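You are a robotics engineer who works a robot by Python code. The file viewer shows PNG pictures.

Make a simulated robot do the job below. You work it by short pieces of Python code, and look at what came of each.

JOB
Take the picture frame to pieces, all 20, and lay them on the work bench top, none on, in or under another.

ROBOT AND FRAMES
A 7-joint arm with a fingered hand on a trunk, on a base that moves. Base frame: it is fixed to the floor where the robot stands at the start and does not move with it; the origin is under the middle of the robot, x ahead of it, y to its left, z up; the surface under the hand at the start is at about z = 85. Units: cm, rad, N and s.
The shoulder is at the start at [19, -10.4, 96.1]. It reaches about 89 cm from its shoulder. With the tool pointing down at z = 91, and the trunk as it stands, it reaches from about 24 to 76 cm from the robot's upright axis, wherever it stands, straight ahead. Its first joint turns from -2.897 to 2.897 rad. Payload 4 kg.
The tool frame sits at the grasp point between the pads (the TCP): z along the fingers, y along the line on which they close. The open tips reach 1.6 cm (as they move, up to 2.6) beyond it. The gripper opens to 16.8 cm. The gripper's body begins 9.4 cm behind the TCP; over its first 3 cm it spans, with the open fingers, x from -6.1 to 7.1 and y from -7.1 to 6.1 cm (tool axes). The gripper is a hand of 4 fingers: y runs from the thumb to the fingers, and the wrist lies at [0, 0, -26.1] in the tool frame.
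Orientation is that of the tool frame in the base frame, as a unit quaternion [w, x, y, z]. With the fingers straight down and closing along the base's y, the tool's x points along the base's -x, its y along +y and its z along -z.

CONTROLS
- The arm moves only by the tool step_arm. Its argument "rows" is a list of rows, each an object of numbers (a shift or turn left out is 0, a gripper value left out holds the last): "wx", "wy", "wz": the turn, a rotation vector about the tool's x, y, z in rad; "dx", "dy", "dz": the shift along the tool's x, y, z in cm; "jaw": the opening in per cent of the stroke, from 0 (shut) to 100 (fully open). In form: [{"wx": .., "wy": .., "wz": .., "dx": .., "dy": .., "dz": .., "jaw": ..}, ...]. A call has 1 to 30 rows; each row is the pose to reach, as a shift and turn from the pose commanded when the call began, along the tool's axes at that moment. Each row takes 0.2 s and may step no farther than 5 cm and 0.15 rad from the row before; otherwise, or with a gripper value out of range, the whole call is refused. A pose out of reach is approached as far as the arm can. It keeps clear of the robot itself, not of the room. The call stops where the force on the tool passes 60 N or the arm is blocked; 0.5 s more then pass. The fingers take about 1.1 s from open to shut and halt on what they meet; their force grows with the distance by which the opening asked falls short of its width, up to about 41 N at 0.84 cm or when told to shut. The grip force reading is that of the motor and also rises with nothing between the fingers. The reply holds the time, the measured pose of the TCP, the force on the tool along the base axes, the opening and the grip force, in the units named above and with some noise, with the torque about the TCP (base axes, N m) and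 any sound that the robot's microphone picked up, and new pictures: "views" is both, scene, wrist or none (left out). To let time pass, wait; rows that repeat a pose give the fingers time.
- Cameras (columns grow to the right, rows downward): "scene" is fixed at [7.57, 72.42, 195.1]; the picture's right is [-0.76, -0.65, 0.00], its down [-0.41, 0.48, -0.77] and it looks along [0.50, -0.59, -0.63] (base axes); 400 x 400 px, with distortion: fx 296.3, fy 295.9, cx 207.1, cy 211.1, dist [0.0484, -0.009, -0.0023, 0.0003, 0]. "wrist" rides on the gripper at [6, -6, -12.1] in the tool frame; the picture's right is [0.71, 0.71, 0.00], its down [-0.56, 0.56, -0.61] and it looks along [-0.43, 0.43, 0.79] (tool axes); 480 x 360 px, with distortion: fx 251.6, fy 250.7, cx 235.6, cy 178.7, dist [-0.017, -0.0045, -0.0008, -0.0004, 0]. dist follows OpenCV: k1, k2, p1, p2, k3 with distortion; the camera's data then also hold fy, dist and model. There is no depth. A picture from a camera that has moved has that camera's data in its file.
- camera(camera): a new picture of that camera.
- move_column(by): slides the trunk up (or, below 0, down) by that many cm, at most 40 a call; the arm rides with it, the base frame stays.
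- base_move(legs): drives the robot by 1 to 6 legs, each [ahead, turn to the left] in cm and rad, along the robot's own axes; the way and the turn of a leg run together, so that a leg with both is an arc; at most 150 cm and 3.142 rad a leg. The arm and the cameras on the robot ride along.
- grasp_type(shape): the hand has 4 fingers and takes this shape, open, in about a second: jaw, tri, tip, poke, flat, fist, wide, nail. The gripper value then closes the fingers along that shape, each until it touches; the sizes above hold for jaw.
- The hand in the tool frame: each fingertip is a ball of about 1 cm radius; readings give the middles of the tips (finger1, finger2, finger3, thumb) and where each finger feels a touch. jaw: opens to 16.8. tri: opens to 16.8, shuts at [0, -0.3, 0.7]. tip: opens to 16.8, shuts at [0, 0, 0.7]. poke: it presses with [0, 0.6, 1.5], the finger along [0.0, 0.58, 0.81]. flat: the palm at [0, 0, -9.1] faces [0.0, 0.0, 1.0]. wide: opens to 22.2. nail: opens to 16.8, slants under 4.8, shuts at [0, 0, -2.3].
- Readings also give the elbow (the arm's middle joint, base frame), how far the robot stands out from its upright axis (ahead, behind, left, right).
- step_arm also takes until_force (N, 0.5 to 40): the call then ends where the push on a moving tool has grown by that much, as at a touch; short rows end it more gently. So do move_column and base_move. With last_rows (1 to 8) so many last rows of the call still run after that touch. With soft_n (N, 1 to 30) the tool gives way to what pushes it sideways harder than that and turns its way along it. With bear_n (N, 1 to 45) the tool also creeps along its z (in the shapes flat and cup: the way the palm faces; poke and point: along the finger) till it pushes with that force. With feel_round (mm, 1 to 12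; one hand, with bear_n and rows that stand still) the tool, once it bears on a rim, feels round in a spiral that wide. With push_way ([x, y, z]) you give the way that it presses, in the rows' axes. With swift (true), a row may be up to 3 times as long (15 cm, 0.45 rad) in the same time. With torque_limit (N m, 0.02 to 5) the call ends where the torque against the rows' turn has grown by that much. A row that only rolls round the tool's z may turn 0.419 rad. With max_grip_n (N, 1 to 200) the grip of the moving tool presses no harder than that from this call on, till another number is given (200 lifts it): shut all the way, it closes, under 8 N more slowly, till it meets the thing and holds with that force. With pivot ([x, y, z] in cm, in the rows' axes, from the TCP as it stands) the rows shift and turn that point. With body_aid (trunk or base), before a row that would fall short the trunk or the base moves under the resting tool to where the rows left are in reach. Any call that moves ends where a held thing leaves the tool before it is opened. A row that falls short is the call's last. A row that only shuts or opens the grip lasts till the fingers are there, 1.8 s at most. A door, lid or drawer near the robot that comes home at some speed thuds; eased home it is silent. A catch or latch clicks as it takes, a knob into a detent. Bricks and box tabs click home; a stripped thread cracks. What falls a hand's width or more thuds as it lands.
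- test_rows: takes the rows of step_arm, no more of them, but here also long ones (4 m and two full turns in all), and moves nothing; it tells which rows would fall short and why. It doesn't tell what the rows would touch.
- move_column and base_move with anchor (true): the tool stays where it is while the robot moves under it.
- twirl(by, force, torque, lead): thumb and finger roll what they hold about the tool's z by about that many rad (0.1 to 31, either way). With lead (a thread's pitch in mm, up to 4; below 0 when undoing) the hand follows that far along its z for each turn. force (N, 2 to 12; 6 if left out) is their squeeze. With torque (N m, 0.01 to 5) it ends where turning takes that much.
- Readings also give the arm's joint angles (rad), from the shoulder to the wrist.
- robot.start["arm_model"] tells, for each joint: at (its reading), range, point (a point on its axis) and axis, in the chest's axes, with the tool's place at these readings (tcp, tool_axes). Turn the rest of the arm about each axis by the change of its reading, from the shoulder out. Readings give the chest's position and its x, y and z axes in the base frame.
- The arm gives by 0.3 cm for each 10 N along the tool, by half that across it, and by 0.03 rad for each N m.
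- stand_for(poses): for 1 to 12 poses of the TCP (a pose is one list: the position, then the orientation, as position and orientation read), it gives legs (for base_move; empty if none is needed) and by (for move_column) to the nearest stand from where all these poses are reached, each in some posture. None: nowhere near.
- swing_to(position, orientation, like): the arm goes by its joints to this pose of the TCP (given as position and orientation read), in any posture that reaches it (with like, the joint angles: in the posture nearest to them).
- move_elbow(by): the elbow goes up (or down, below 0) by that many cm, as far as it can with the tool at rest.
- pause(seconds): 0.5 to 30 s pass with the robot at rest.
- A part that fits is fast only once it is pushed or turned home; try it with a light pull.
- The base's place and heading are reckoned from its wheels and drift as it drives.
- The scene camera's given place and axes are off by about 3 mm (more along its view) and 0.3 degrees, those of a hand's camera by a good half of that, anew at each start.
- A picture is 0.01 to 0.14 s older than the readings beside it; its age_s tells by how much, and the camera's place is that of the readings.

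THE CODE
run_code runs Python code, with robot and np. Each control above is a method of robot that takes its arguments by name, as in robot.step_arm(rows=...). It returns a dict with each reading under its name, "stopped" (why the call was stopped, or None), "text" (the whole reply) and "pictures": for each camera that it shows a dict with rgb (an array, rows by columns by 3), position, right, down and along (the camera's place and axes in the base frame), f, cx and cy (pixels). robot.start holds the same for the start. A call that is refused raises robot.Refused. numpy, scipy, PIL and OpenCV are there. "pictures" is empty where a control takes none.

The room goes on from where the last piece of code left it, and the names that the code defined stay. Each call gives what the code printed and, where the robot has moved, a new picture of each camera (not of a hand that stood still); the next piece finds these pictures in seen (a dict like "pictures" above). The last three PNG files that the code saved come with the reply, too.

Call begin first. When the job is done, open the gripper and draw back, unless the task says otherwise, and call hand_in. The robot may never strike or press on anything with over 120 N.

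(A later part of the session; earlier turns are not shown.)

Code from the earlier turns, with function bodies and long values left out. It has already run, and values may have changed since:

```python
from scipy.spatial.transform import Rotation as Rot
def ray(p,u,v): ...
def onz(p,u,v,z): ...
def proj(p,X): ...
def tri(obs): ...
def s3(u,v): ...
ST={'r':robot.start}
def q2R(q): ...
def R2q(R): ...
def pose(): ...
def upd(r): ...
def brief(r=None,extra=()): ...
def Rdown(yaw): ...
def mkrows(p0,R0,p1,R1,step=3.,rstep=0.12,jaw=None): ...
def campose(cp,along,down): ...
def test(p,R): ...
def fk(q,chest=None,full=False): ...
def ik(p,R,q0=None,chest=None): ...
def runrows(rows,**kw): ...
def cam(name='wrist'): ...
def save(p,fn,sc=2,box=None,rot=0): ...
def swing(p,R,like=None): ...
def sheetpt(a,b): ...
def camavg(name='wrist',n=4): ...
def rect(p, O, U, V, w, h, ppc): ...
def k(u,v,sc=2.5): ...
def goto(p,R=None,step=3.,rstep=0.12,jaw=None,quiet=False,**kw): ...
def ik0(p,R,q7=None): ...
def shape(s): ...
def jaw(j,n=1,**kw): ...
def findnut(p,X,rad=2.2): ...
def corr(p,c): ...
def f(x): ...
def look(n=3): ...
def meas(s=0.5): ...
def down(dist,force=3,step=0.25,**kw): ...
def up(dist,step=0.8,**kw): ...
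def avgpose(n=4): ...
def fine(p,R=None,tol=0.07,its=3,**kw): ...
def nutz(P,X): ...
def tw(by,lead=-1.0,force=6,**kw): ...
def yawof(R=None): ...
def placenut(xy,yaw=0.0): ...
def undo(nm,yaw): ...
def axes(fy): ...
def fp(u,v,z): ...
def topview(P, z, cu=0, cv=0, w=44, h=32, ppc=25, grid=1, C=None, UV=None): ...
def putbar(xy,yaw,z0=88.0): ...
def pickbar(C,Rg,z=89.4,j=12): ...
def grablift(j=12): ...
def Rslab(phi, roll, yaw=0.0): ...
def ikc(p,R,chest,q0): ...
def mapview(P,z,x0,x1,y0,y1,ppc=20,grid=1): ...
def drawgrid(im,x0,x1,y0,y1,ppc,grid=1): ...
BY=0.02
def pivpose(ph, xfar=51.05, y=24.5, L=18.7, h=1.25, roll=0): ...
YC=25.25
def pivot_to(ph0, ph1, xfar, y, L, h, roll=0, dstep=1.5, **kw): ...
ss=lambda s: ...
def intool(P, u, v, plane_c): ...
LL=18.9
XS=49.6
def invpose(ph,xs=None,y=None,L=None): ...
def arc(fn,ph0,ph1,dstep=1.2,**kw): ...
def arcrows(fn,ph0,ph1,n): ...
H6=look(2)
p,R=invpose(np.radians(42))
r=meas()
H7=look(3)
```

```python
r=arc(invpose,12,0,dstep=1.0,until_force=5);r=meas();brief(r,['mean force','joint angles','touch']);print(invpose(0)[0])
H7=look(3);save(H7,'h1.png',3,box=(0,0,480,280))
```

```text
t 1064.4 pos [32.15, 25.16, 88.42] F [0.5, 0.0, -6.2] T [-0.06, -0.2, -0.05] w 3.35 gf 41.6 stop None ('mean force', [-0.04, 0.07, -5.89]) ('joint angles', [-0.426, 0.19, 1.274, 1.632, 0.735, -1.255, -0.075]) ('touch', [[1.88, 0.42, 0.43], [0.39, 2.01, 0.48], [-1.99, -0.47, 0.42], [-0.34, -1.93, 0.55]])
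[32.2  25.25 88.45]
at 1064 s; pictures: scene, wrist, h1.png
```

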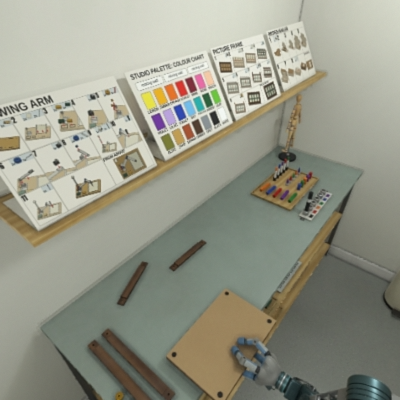

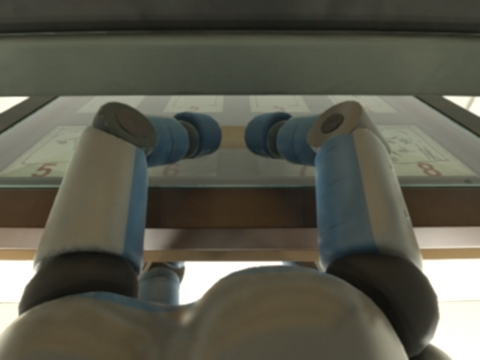

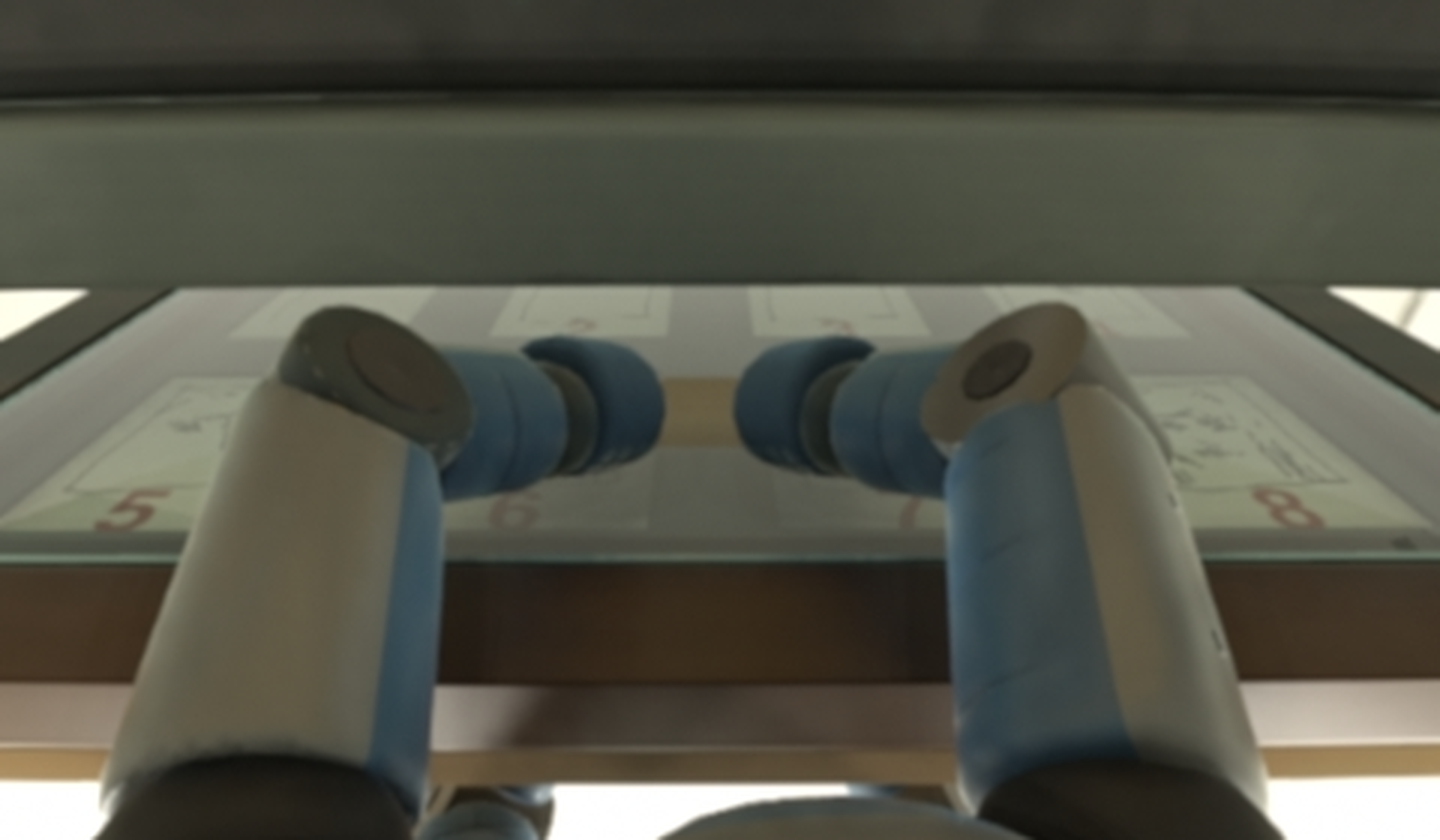

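```python
print([onz(H7,u,95.3,85) for u in (20,240,460)])
r=arc(invpose,0,-7,dstep=0.7,until_force=4);r=meas();brief(r,['mean force','joint angles','touch']);print(invpose(np.radians(-7))[0])
ph=-7
while ph>-11 and r['mean force'][2]<-2.0:
    arc(invpose,ph,ph-0.6,dstep=0.3);ph-=0.6;r=meas();brief(r,['mean force'])
print(ph)
H8=look(3);save(H8,'h1.png',3,box=(0,0,480,280))
```

```text
[array([35.38, 12.33, 85.  ]), array([35.01, 25.78, 85.  ]), array([35.1, 39.5, 85. ])]
t 1067.4 pos [32.01, 25.1, 86.29] F [-1.2, -0.7, -5.5] T [-0.02, -0.21, 0.0] w 3.35 gf 40.5 stop None ('mean force', [-0.48, -0.05, -5.8]) ('joint angles', [-0.579, 0.401, 1.499, 1.374, 0.803, -1.361, -0.014]) ('touch', [[1.99, 0.41, 0.46], [0.44, 2.01, 0.59], [-1.99, -0.47, 0.5], [-0.43, -1.86, 0.58]])
[31.91 25.25 86.3 ]
t 1069.6 pos [31.76, 25.27, 86.15] F [1.0, -1.6, -6.6] T [0.01, -0.15, -0.03] w 3.31 gf 41.5 stop None ('mean force', [0.41, -1.25, -5.98])
t 1071.7 pos [31.79, 25.35, 85.94] F [0.3, 1.0, -6.1] T [-0.02, -0.25, -0.04] w 3.31 gf 41.0 stop None ('mean force', [0.81, 0.76, -5.93])
t 1073.9 pos [31.69, 25.34, 85.77] F [0.4, -1.2, -5.7] T [0.04, -0.2, 0.03] w 3.31 gf 41.1 stop None ('mean force', [-0.23, -1.33, -5.89])
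t 1075.3 pos [31.65, 25.42, 85.68] F [0.6, 0.4, 0.7] T [-0.11, -0.08, -0.04] w 3.31 gf 40.6 stop None ('mean force', [1.48, 0.44, 0.6])
-9.399999999999999
at 1075 s; pictures: scene, wrist, h1.png
```

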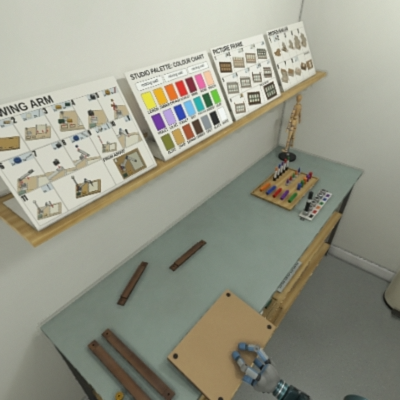

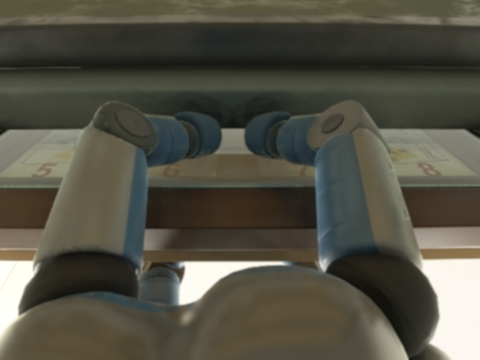

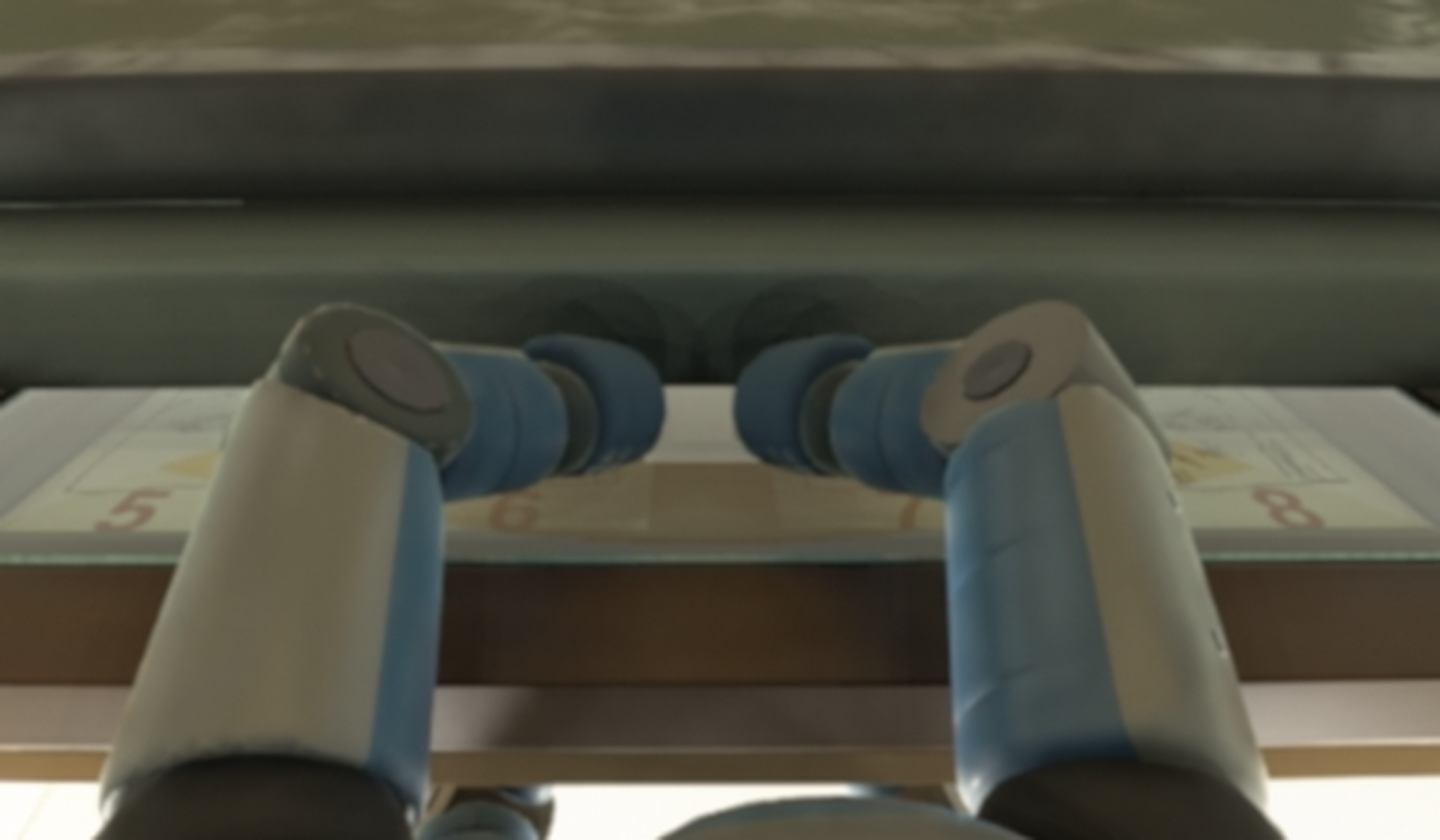

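```python
for g in (25,14,7,3):
    r=jaw(0,3,max_grip_n=g);brief(r)
for j in (21,24,27,31):
    r=jaw(j,3);brief(r,['touch'])
    if 'sound' in r['text']: print(r['text'])
H8=look(3);save(H8,'h1.png',3,box=(0,0,480,280))
S=camavg('scene',3);save(S,'s.png',7,box=(150,275,300,400))
```

```text
t 1076.4 pos [31.62, 25.41, 85.68] F [1.8, 0.8, 3.2] T [-0.09, -0.05, -0.07] w 3.34 gf 25.5 stop None
t 1077.5 pos [31.63, 25.27, 85.63] F [0.4, 1.3, 2.3] T [-0.07, -0.03, -0.06] w 3.27 gf 14.0 stop None
t 1078.6 pos [31.61, 25.26, 85.6] F [-0.5, 2.0, 2.3] T [-0.02, -0.09, 0.03] w 3.24 gf 7.3 stop None
t 1079.7 pos [31.58, 25.29, 85.59] F [-1.5, 1.5, 0.5] T [0.03, -0.02, 0.04] w 3.25 gf 3.0 stop None
t 1082.0 pos [31.61, 25.29, 85.59] F [-1.4, 1.1, -1.0] T [0.05, 0.0, -0.03] w 3.53 gf 0.1 stop None ('touch', [[2.12, 0.6, 0.55], [0.61, 2.28, 0.52], [-2.29, -0.62, 0.67], [-0.59, -2.07, 0.71]])
t 1083.0 pos [31.64, 25.25, 85.6] F [-0.6, 0.2, 0.2] T [-0.02, 0.0, -0.03] w 4.22 gf 0.0 stop None ('touch', None)
t 1083.8 pos [31.64, 25.26, 85.58] F [-0.3, -0.3, -0.3] T [-0.02, 0.0, 0.0] w 4.65 gf 0.1 stop None ('touch', None)
t 1084.8 pos [31.64, 25.26, 85.58] F [0.1, 0.0, 0.5] T [-0.02, 0.0, -0.01] w 5.25 gf 0.0 stop None ('touch', None)
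at 1085 s; pictures: scene, wrist, h1.png, s.png
```

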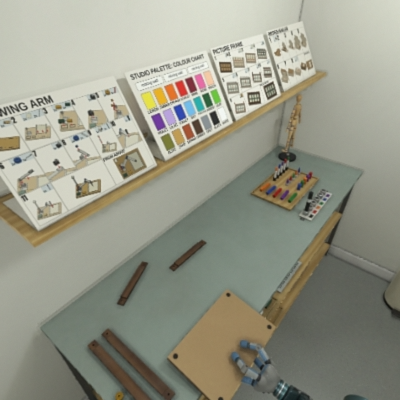

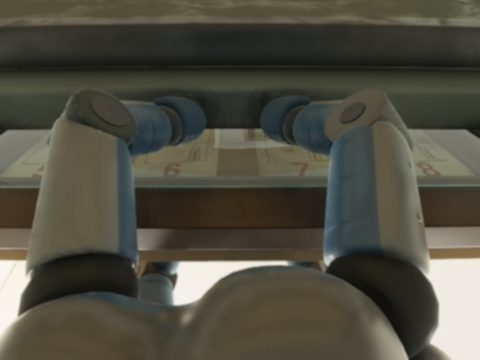

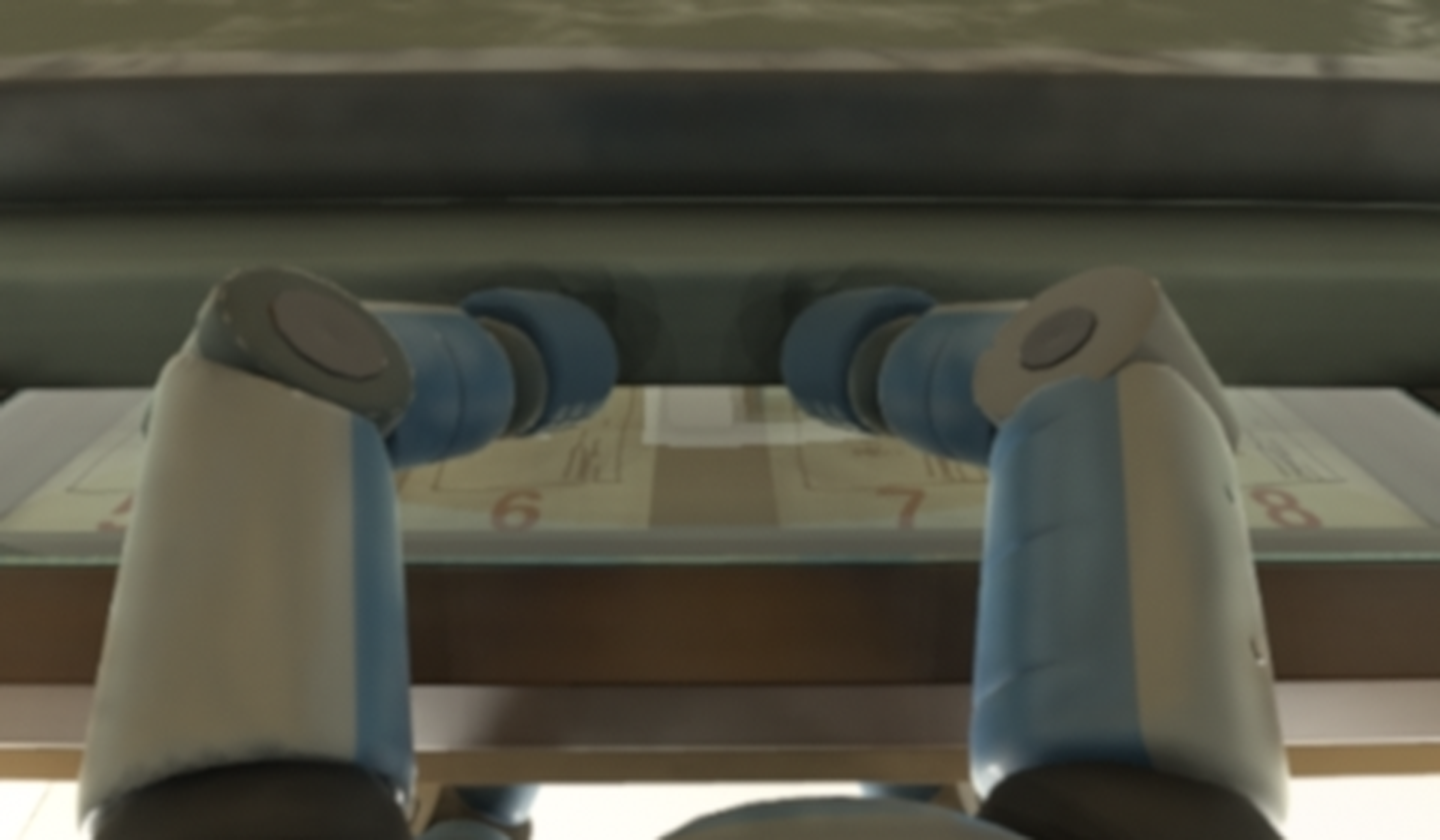

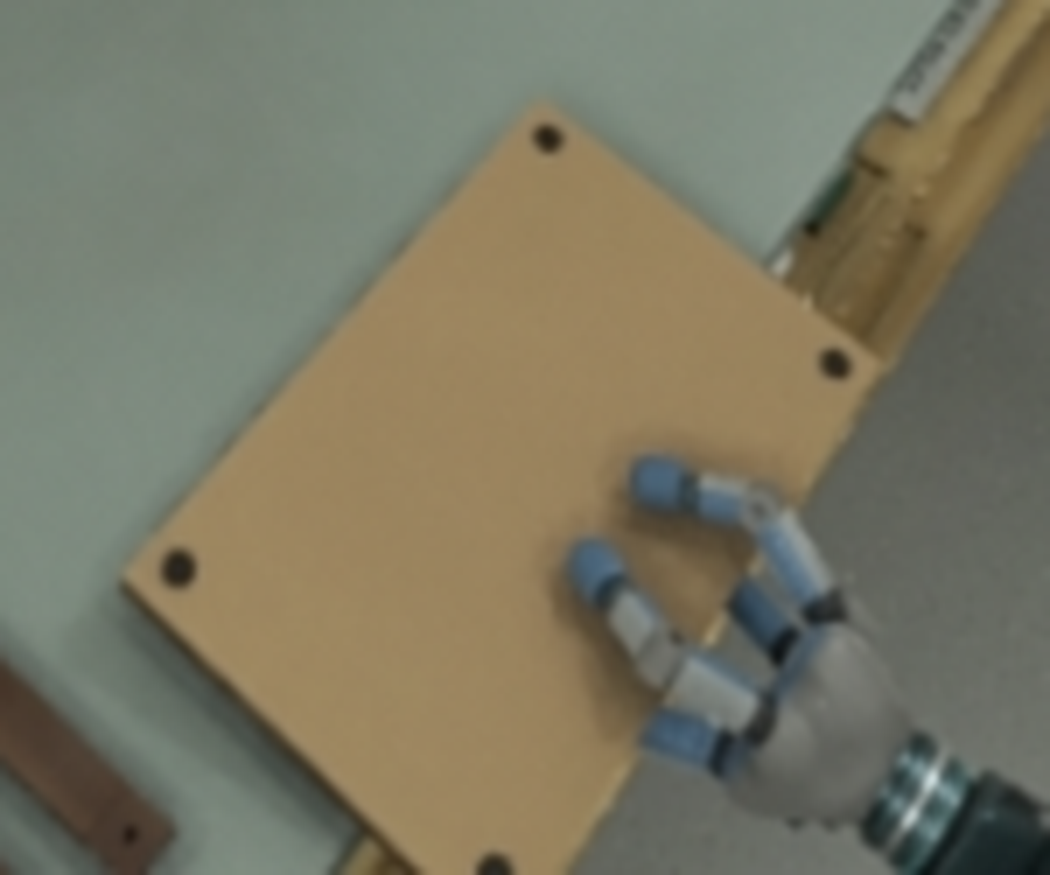

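```python
for v in (187.7,227.5): print(intool(H8,240,v,1.25))
print(intool(H8,240,260,-1.25))
print(ST['r']['joint angles'],ST['r']['robot x, y, heading'])
print(robot.test_rows(rows=[dict(dz=-1.*i) for i in range(1,6)])['text'])
```

```text
[ 1.02 -0.74 -3.44]
[ 1.   -0.77 -5.78]
[-0.74  1.02 -5.49]
[-0.628, 0.464, 1.583, 1.262, 0.81, -1.381, -0.007] [-51.24, 15.08, -0.008]
every row is in reach
fingertips at the last pose, as now bent (base frame): [[27.9, 27.7, 82.3], [27.1, 27.7, 87.3], [27.1, 22.7, 87.3], [27.9, 22.7, 82.4]]
at 1085 s; pictures: scene, wrist
```

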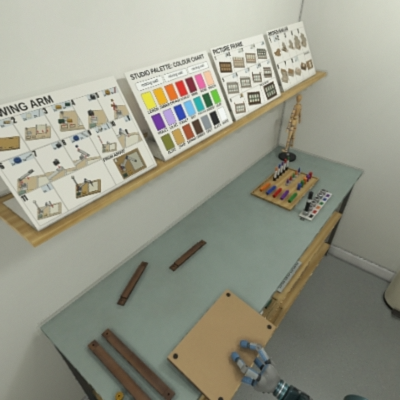

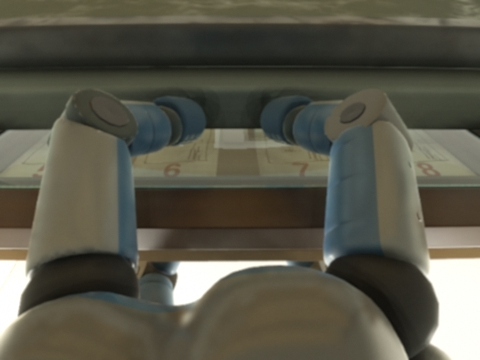

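```python
r=runrows([dict(dz=-0.5*i) for i in range(1,11)],until_force=3);brief(r)
H8=look(2)
for v in (150,170): print(v,intool(H8,240,v,1.25))
r=jaw(0,4,max_grip_n=10);brief(r,['touch'])
r=jaw(0,4,max_grip_n=41);brief(r,['touch','joint angles'])
H8=look(3);save(H8,'h1.png',3,box=(0,0,480,280))
```

```text
t 1087.3 pos [26.84, 25.21, 84.71] F [1.3, -0.7, -0.3] T [0.01, 0.02, 0.04] w 5.25 gf 0.1 stop None
150 [ 1.06 -0.71 -0.19]
170 [ 1.04 -0.73 -2.08]
t 1089.2 pos [26.9, 25.28, 84.85] F [1.5, 0.9, 2.7] T [0.0, -0.08, 0.04] w 3.67 gf 9.7 stop None ('touch', [[2.08, 0.59, 0.58], [0.54, 2.08, 0.78], [-2.06, -0.56, 0.56], [-0.48, -2.09, 0.52]])
t 1090.0 pos [26.9, 25.27, 84.84] F [1.2, 1.2, 2.3] T [0.01, -0.17, 0.09] w 3.73 gf 40.6 stop None ('touch', [[1.93, 0.43, 0.61], [0.36, 2.03, 0.55], [-2.03, -0.39, 0.52], [-0.41, -2.02, 0.44]]) ('joint angles', [-0.873, 0.778, 1.604, 1.316, 0.885, -1.487, 0.086])
at 1090 s; pictures: scene, wrist, h1.png
```

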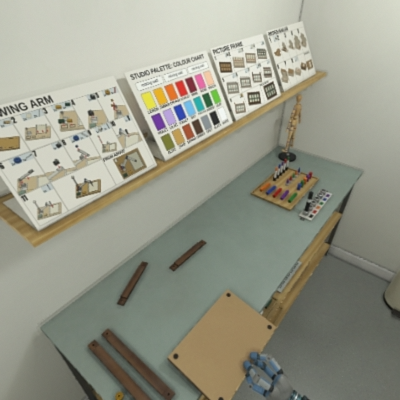

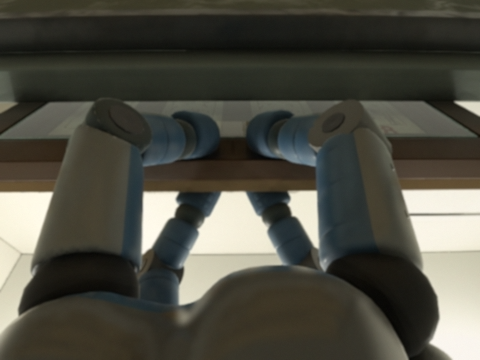

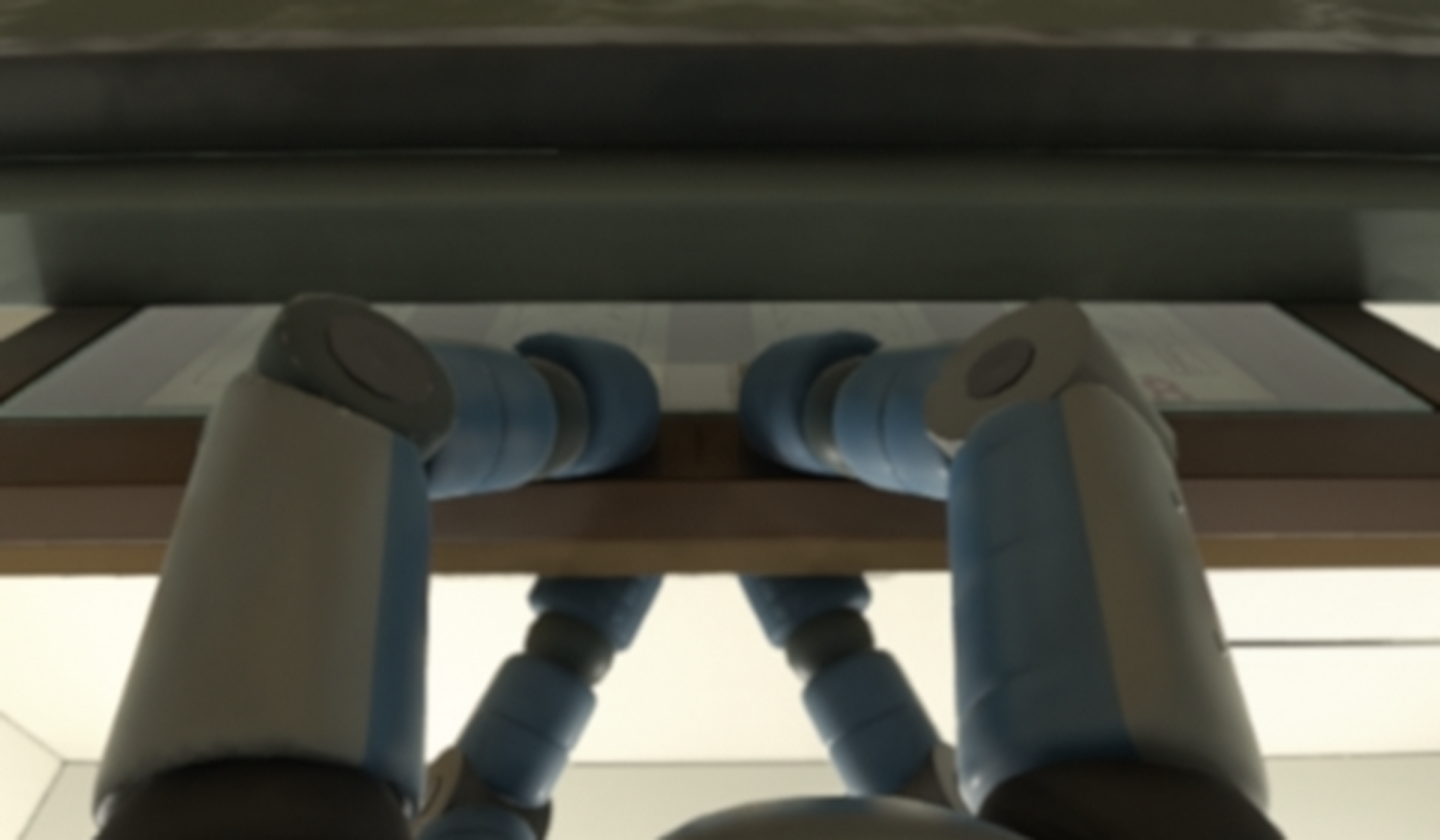

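```python
for v in (137.5,160): print(v,intool(H8,240,v,1.25))
print(intool(H8,240,190.7,-1.25))
LL=23.2;XS=48.9
print(invpose(np.radians(-9.4))[0])
r=arc(invpose,-9.4,0,dstep=0.4);r=meas();brief(r,['mean force','touch'])
H8=look(3);save(H8,'h1.png',3,box=(0,0,480,280))
```

```text
137.5 [ 1.07 -0.7   1.24]
160 [ 1.05 -0.72 -1.19]
[-0.7   1.07 -0.72]
[26.93 25.25 84.86]
t 1095.8 pos [27.11, 25.24, 88.42] F [-0.4, -0.8, -3.7] T [-0.05, -0.03, 0.02] w 3.73 gf 41.0 stop None ('mean force', [-0.04, -0.5, -3.66]) ('touch', [[2.04, 0.39, 0.59], [0.33, 1.98, 0.61], [-2.06, -0.44, 0.55], [-0.38, -2.03, 0.34]])
at 1096 s; pictures: scene, wrist, h1.png
```

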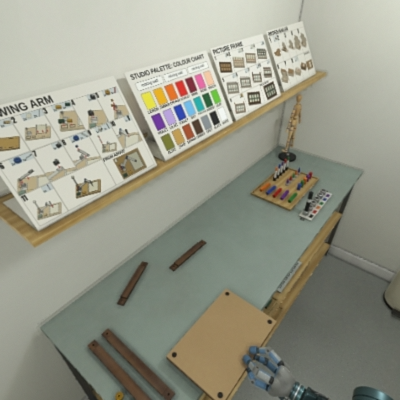

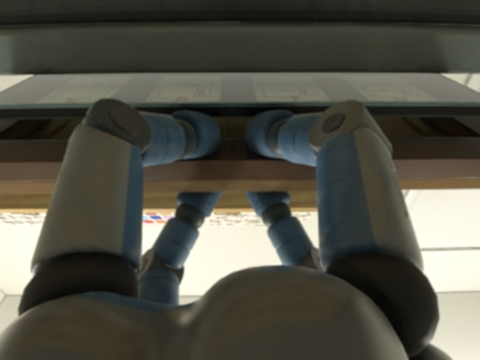

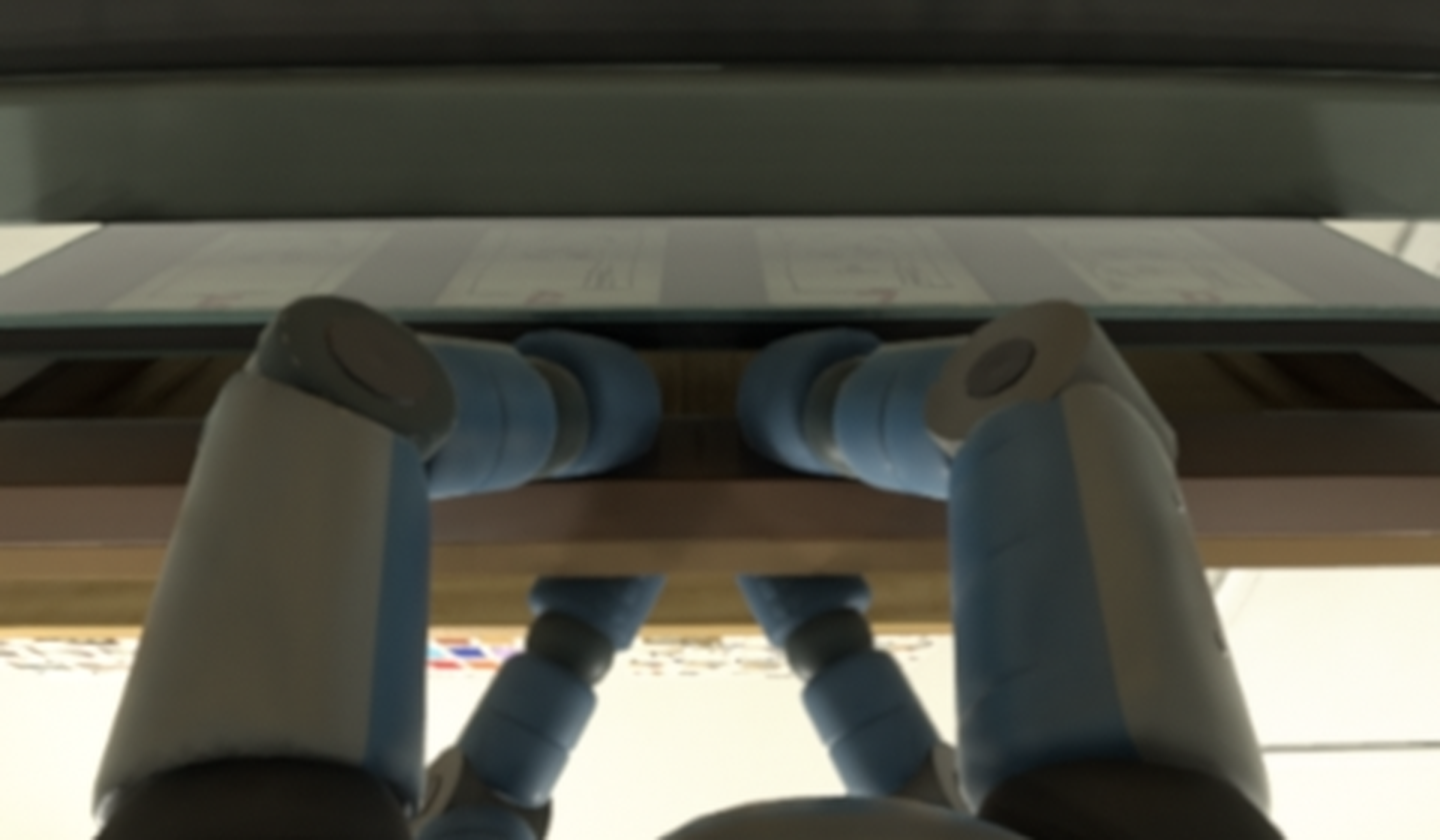

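```python
r=arc(invpose,0,6,dstep=0.3)
r=arc(invpose,6,45,dstep=1.0);r=meas();brief(r,['mean force','touch','joint angles']);print(invpose(np.radians(45))[0])
H8=look(3);save(H8,'h1.png',3,box=(0,0,480,280))
S=camavg('scene',3);save(S,'s.png',7,box=(150,275,300,400))
```

```text
t 1109.6 pos [35.83, 25.27, 102.79] F [-0.7, 1.6, -1.4] T [0.08, -0.08, -0.05] w 3.76 gf 41.0 stop None ('mean force', [-1.08, 0.77, -1.53]) ('touch', [[1.95, 0.39, 0.53], [0.41, 1.99, 0.59], [-2.03, -0.39, 0.56], [-0.44, -2.01, 0.38]]) ('joint angles', [-0.051, -0.182, 0.66, 1.278, 0.157, 0.421, -0.707])
[ 36.    25.25 102.78]
at 1110 s; pictures: scene, wrist, h1.png, s.png
```

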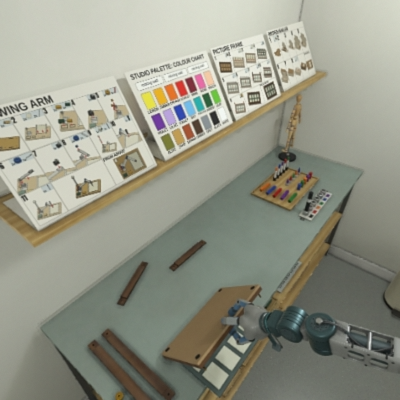

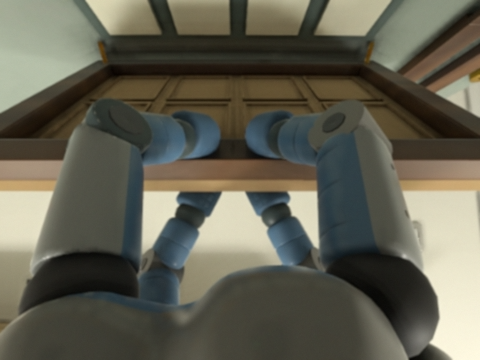

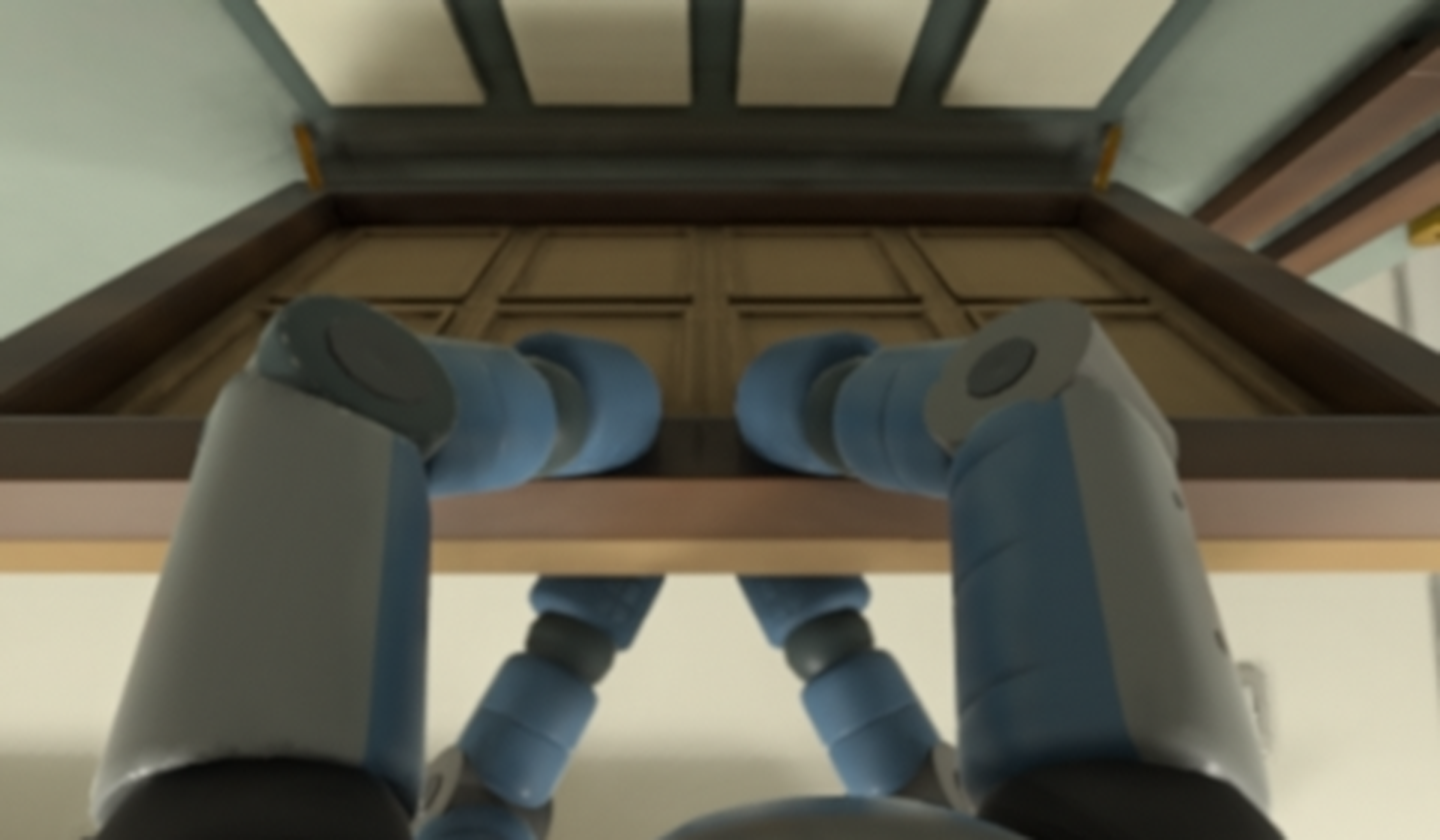

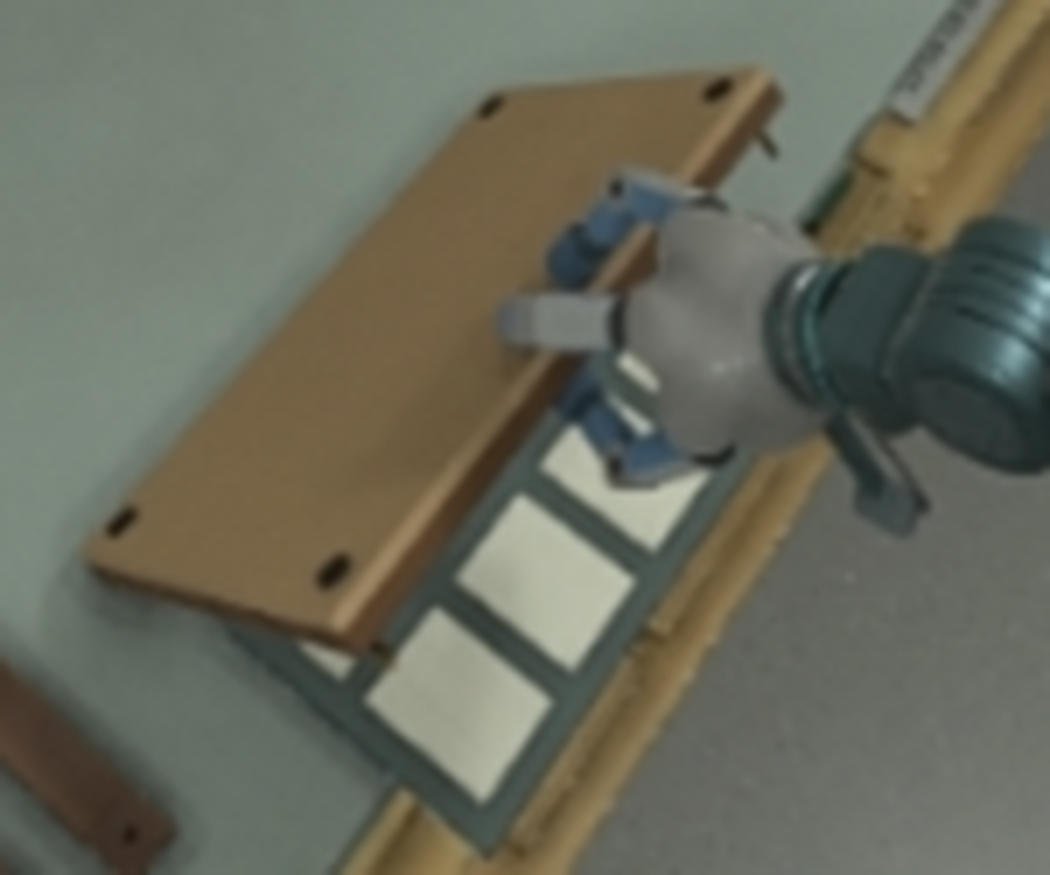

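```python
r=upd(robot.base_move(legs=[[17,0]],anchor=True));brief(r,['robot x, y, heading','joint angles'])
r=arc(invpose,45,70,dstep=1.0);r=meas();brief(r,['mean force','joint angles']);print(invpose(np.radians(70))[0])
for bx in (-20,-12,-6,0):
  for y in (25,5,-14):
    for ph in (90,82):
      q,e=ikc(np.array([47,y,109.6]),Rslab(np.radians(ph),-np.pi,BY),[bx,15,110],np.array([0.1,0,0.2,1.6,0,1.3,-0.7]));print(bx,y,ph,q,round(e,2))
```

```text
t 1114.2 pos [35.63, 25.09, 102.78] F [-0.1, -0.6, -3.5] T [-0.02, -0.15, -0.06] w 3.7 gf 41.1 stop None ('robot x, y, heading', [-34.38, 14.48, -0.008]) ('joint angles', [-0.056, -0.323, 0.077, 2.135, 0.253, 0.173, -0.574])
t 1120.2 pos [44.59, 25.12, 107.16] F [-1.5, 1.1, -2.2] T [0.02, 0.14, 0.05] w 3.7 gf 40.8 stop None ('mean force', [-1.13, 0.95, -1.81]) ('joint angles', [-0.126, -0.094, 0.721, 0.801, 0.237, 1.267, -0.833])
[ 44.8   25.25 107.23]
-20 25 90 [-0.12 -0.07  0.55  0.96  0.    1.63 -0.63] 0.0
-20 25 82 [-0.35  0.22  0.39  1.22  0.08  1.39 -0.76] 0.0
-20 5 90 [ 0.16 -0.01  0.55  0.96  0.    1.63 -0.97] 0.0
-20 5 82 [ 0.41 -0.33  0.4   1.2  -0.09  1.4  -0.8 ] 0.0
-20 -14 90 [ 0.43  0.    0.96  0.26  0.    1.89 -1.25] 1.33
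-20 -14 82 [ 0.58 -0.11  0.65  0.84 -0.42  1.49 -0.85] 1.69
-12 25 90 [-0.12 -0.11  0.19  1.48 -0.    1.47 -0.58] 0.0
-12 25 82 [-0.33  0.16  0.06  1.66  0.07  1.29 -0.71] 0.0
-12 5 90 [ 0.19 -0.02  0.19  1.49 -0.    1.47 -0.98] 0.0
-12 5 82 [ 0.39 -0.28  0.07  1.64 -0.07  1.29 -0.86] 0.0
-12 -14 90 [ 0.45  0.05  0.48  1.08  0.01  1.59 -1.33] 0.0
-12 -14 82 [ 0.76 -0.25  0.38  1.24 -0.41  1.39 -0.91] 0.01
-6 25 90 [-0.14 -0.12 -0.03  1.75 -0.    1.42 -0.55] 0.0
-6 25 82 [-0.38  0.21 -0.16  1.89  0.06  1.27 -0.71] 0.0
-6 5 90 [ 0.22 -0.03 -0.04  1.76 -0.    1.42 -1.  ] 0.0
-6 5 82 [ 0.44 -0.33 -0.15  1.88 -0.06  1.27 -0.86] 0.0
-6 -14 90 [ 0.5   0.07  0.24  1.42 -0.    1.48 -1.37] 0.0
-6 -14 82 [ 0.93 -0.45  0.19  1.5  -0.28  1.32 -1.02] 0.0
0 25 90 [-0.17 -0.13 -0.26  1.97 -0.    1.42 -0.51] 0.0
0 25 82 [-0.47  0.32 -0.37  2.08  0.06  1.3  -0.73] 0.0
0 5 90 [ 0.26 -0.05 -0.26  1.98 -0.    1.43 -1.02] 0.0
0 5 82 [ 0.52 -0.43 -0.36  2.07 -0.06  1.29 -0.84] 0.0
0 -14 90 [ 0.56  0.07  0.04  1.66 -0.    1.43 -1.44] 0.0
0 -14 82 [ 1.08 -0.58  0.03  1.7  -0.26  1.29 -1.06] 0.0
at 1120 s; pictures: scene, wrist
```

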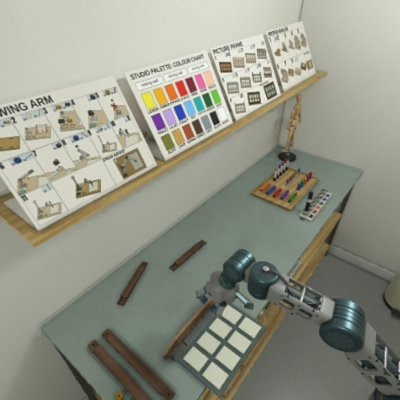

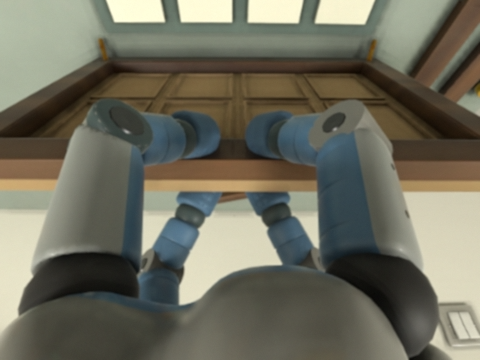

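```python
r=upd(robot.base_move(legs=[[20,0]],anchor=True));brief(r,['robot x, y, heading','joint angles'])
r=arc(invpose,70,80,dstep=1.0);brief(r,['joint angles'])
r=upd(robot.base_move(legs=[[12,0]],anchor=True));brief(r,['robot x, y, heading','joint angles'])
r=arc(invpose,80,90,dstep=1.0);brief(r,['joint angles'])
r=goto([53.5,YC,109.5],Rslab(np.pi/2,-np.pi,BY),step=0.25);r=meas();brief(r,['mean force','joint angles','touch'])
H8=look(2);save(H8,'h1.png',3,box=(0,0,480,280))
print(test([54,-14,109.5],Rslab(np.pi/2,-np.pi,BY)))
```

```text
t 1125.5 pos [44.96, 25.05, 107.26] F [-0.2, 0.0, -2.9] T [-0.12, 0.0, 0.04] w 3.7 gf 41.3 stop None ('robot x, y, heading', [-13.93, 14.57, -0.011]) ('joint angles', [-0.089, -0.291, -0.115, 1.957, 0.209, 0.963, -0.627])
t 1128.1 pos [48.78, 25.21, 107.99] F [0.0, -0.2, -2.0] T [-0.08, 0.04, -0.02] w 3.7 gf 40.9 stop None ('joint angles', [-0.073, -0.222, 0.18, 1.546, 0.145, 1.244, -0.663])
t 1131.8 pos [48.89, 24.97, 108.14] F [0.9, 0.3, -2.8] T [-0.06, 0.01, 0.01] w 3.7 gf 40.8 stop None ('robot x, y, heading', [-1.91, 14.47, -0.011]) ('joint angles', [-0.11, -0.311, -0.26, 2.025, 0.19, 1.208, -0.581])
t 1134.3 pos [52.92, 24.83, 108.14] F [-0.8, 2.0, -3.8] T [-0.04, -0.03, -0.02] w 3.7 gf 40.9 stop None ('joint angles', [-0.07, -0.225, 0.052, 1.684, -0.002, 1.405, -0.52])
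t 1136.2 pos [53.55, 25.51, 109.43] F [0.0, 0.0, -8.4] T [0.01, -0.02, 0.0] w 3.7 gf 40.7 stop None
t 1136.7 pos [53.53, 25.48, 109.43] F [0.6, 0.6, -7.7] T [-0.05, 0.03, 0.0] w 3.7 gf 41.2 stop None ('mean force', [-0.07, -0.2, -8.67]) ('joint angles', [-0.08, -0.218, 0.077, 1.607, -0.003, 1.456, -0.517]) ('touch', [[2.06, 0.46, 0.48], [0.4, 1.98, 0.55], [-2.07, -0.39, 0.49], [-0.34, -1.96, 0.51]])
every row is in reach
fingertips at the last pose, as now bent (base frame): [[52.1, -12.4, 109.2], [55.4, -12.4, 109.2], [55.5, -15.8, 109.3], [52.1, -15.8, 109.3]]
at 1137 s; pictures: scene, wrist, h1.png
```

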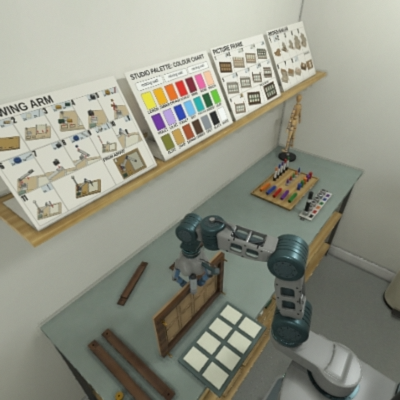

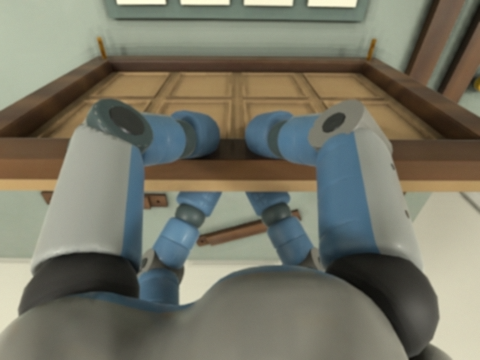

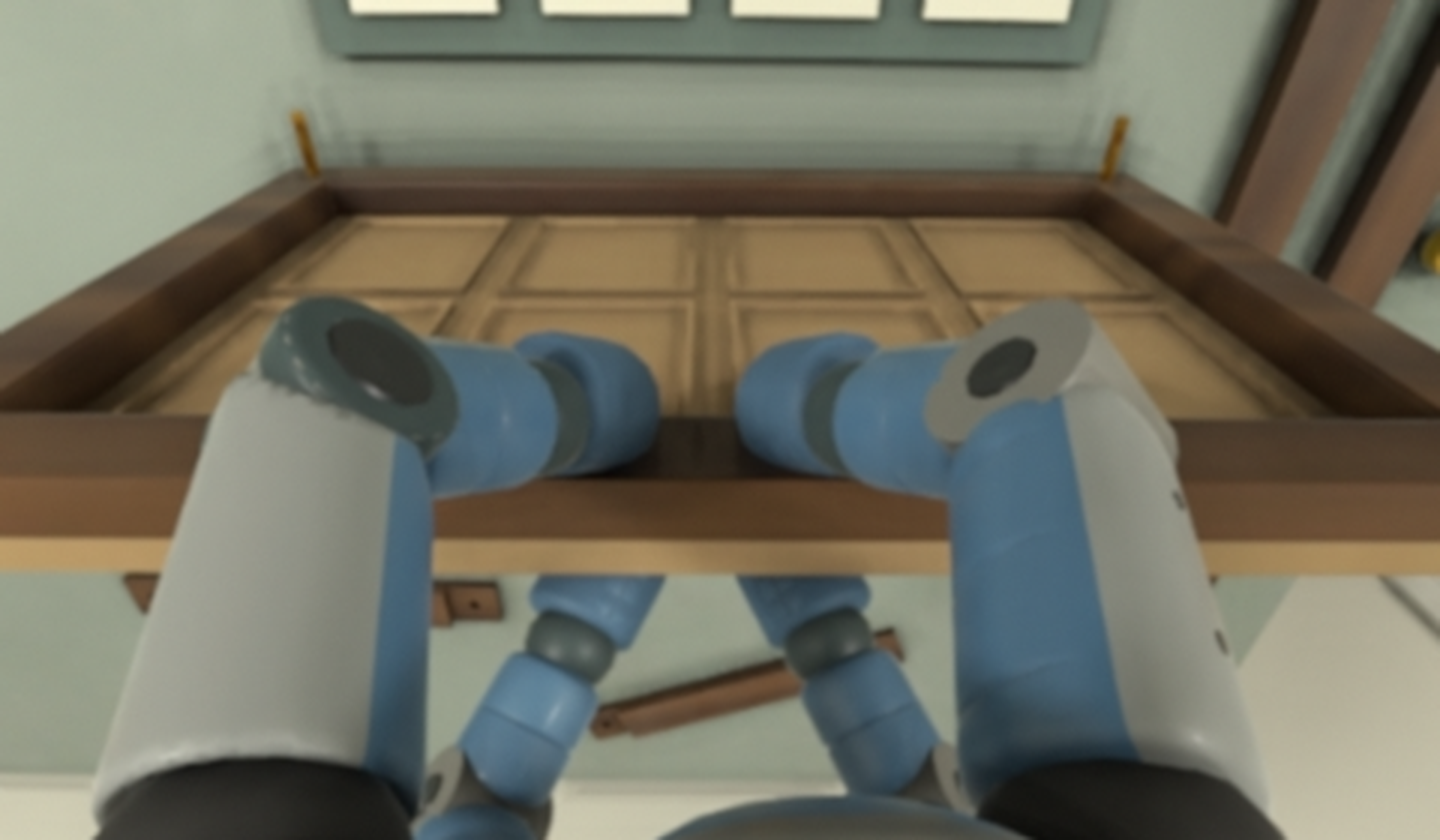

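```python
r=upd(robot.base_move(legs=[[4.5,0]],anchor=True));brief(r,['robot x, y, heading','joint angles'])
Rv=Rslab(np.pi/2,-np.pi,BY)
r=goto([53.5,-5,109.6],Rv,step=1.1);brief(r,['joint angles'])
r=goto([52,-15,109.6],Rv,step=1.1);brief(r,['joint angles','touch'])
rows=[dict(wz=np.pi*ss((i+1)/30)) for i in range(30)]
t=robot.test_rows(rows=rows)['text'];print(t)
if t.startswith('every') and not r['bad']:
    r=runrows(rows);brief(r,['joint angles','touch'])
print(np.degrees(Rot.from_matrix(pose()[1].T@Rslab(np.pi/2,0,BY)).as_rotvec()))
```

```text
t 1139.0 pos [53.73, 25.39, 109.44] F [1.2, 0.3, -8.5] T [-0.03, 0.01, -0.04] w 3.7 gf 41.1 stop None ('robot x, y, heading', [2.78, 14.36, -0.008]) ('joint angles', [-0.089, -0.25, -0.089, 1.792, -0.002, 1.435, -0.478])
t 1145.2 pos [53.4, -5.16, 109.71] F [-0.3, 0.1, -8.6] T [0.01, -0.02, -0.01] w 3.69 gf 40.9 stop None
t 1145.2 pos [53.4, -5.16, 109.71] F [-0.3, 0.1, -8.6] T [0.01, -0.02, -0.01] w 3.69 gf 40.9 stop None ('joint angles', [0.48, -0.12, -0.003, 1.693, -0.014, 1.45, -1.166])
t 1147.7 pos [51.88, -14.92, 109.56] F [-0.1, 0.1, -8.7] T [-0.06, 0.0, 0.02] w 3.7 gf 40.8 stop None
t 1147.7 pos [51.88, -14.92, 109.56] F [-0.1, 0.1, -8.7] T [-0.06, 0.0, 0.02] w 3.7 gf 40.8 stop None ('joint angles', [0.632, -0.073, 0.122, 1.553, 0.01, 1.461, -1.379]) ('touch', [[2.04, 0.38, 0.49], [0.44, 2.03, 0.55], [-1.99, -0.42, 0.48], [-0.42, -2.03, 0.5]])
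every row is in reach
fingertips at the last pose, as now bent (base frame): [[53.7, -16.5, 109.1], [50.3, -16.6, 109.0], [50.2, -13.2, 109.1], [53.6, -13.1, 109.1]]
t 1154.2 pos [52.08, -14.88, 109.52] F [-0.9, 0.2, -8.5] T [0.03, 0.01, 0.01] w 3.73 gf 40.7 stop None ('joint angles', [0.216, 0.525, 0.182, 1.478, -0.002, 1.477, 1.587]) ('touch', [[1.99, 0.43, 0.58], [0.45, 2.08, 0.6], [-2.03, -0.42, 0.47], [-0.43, -1.98, 0.48]])
[ 0.02 -0.26  0.06]
at 1154 s; pictures: scene, wrist
```

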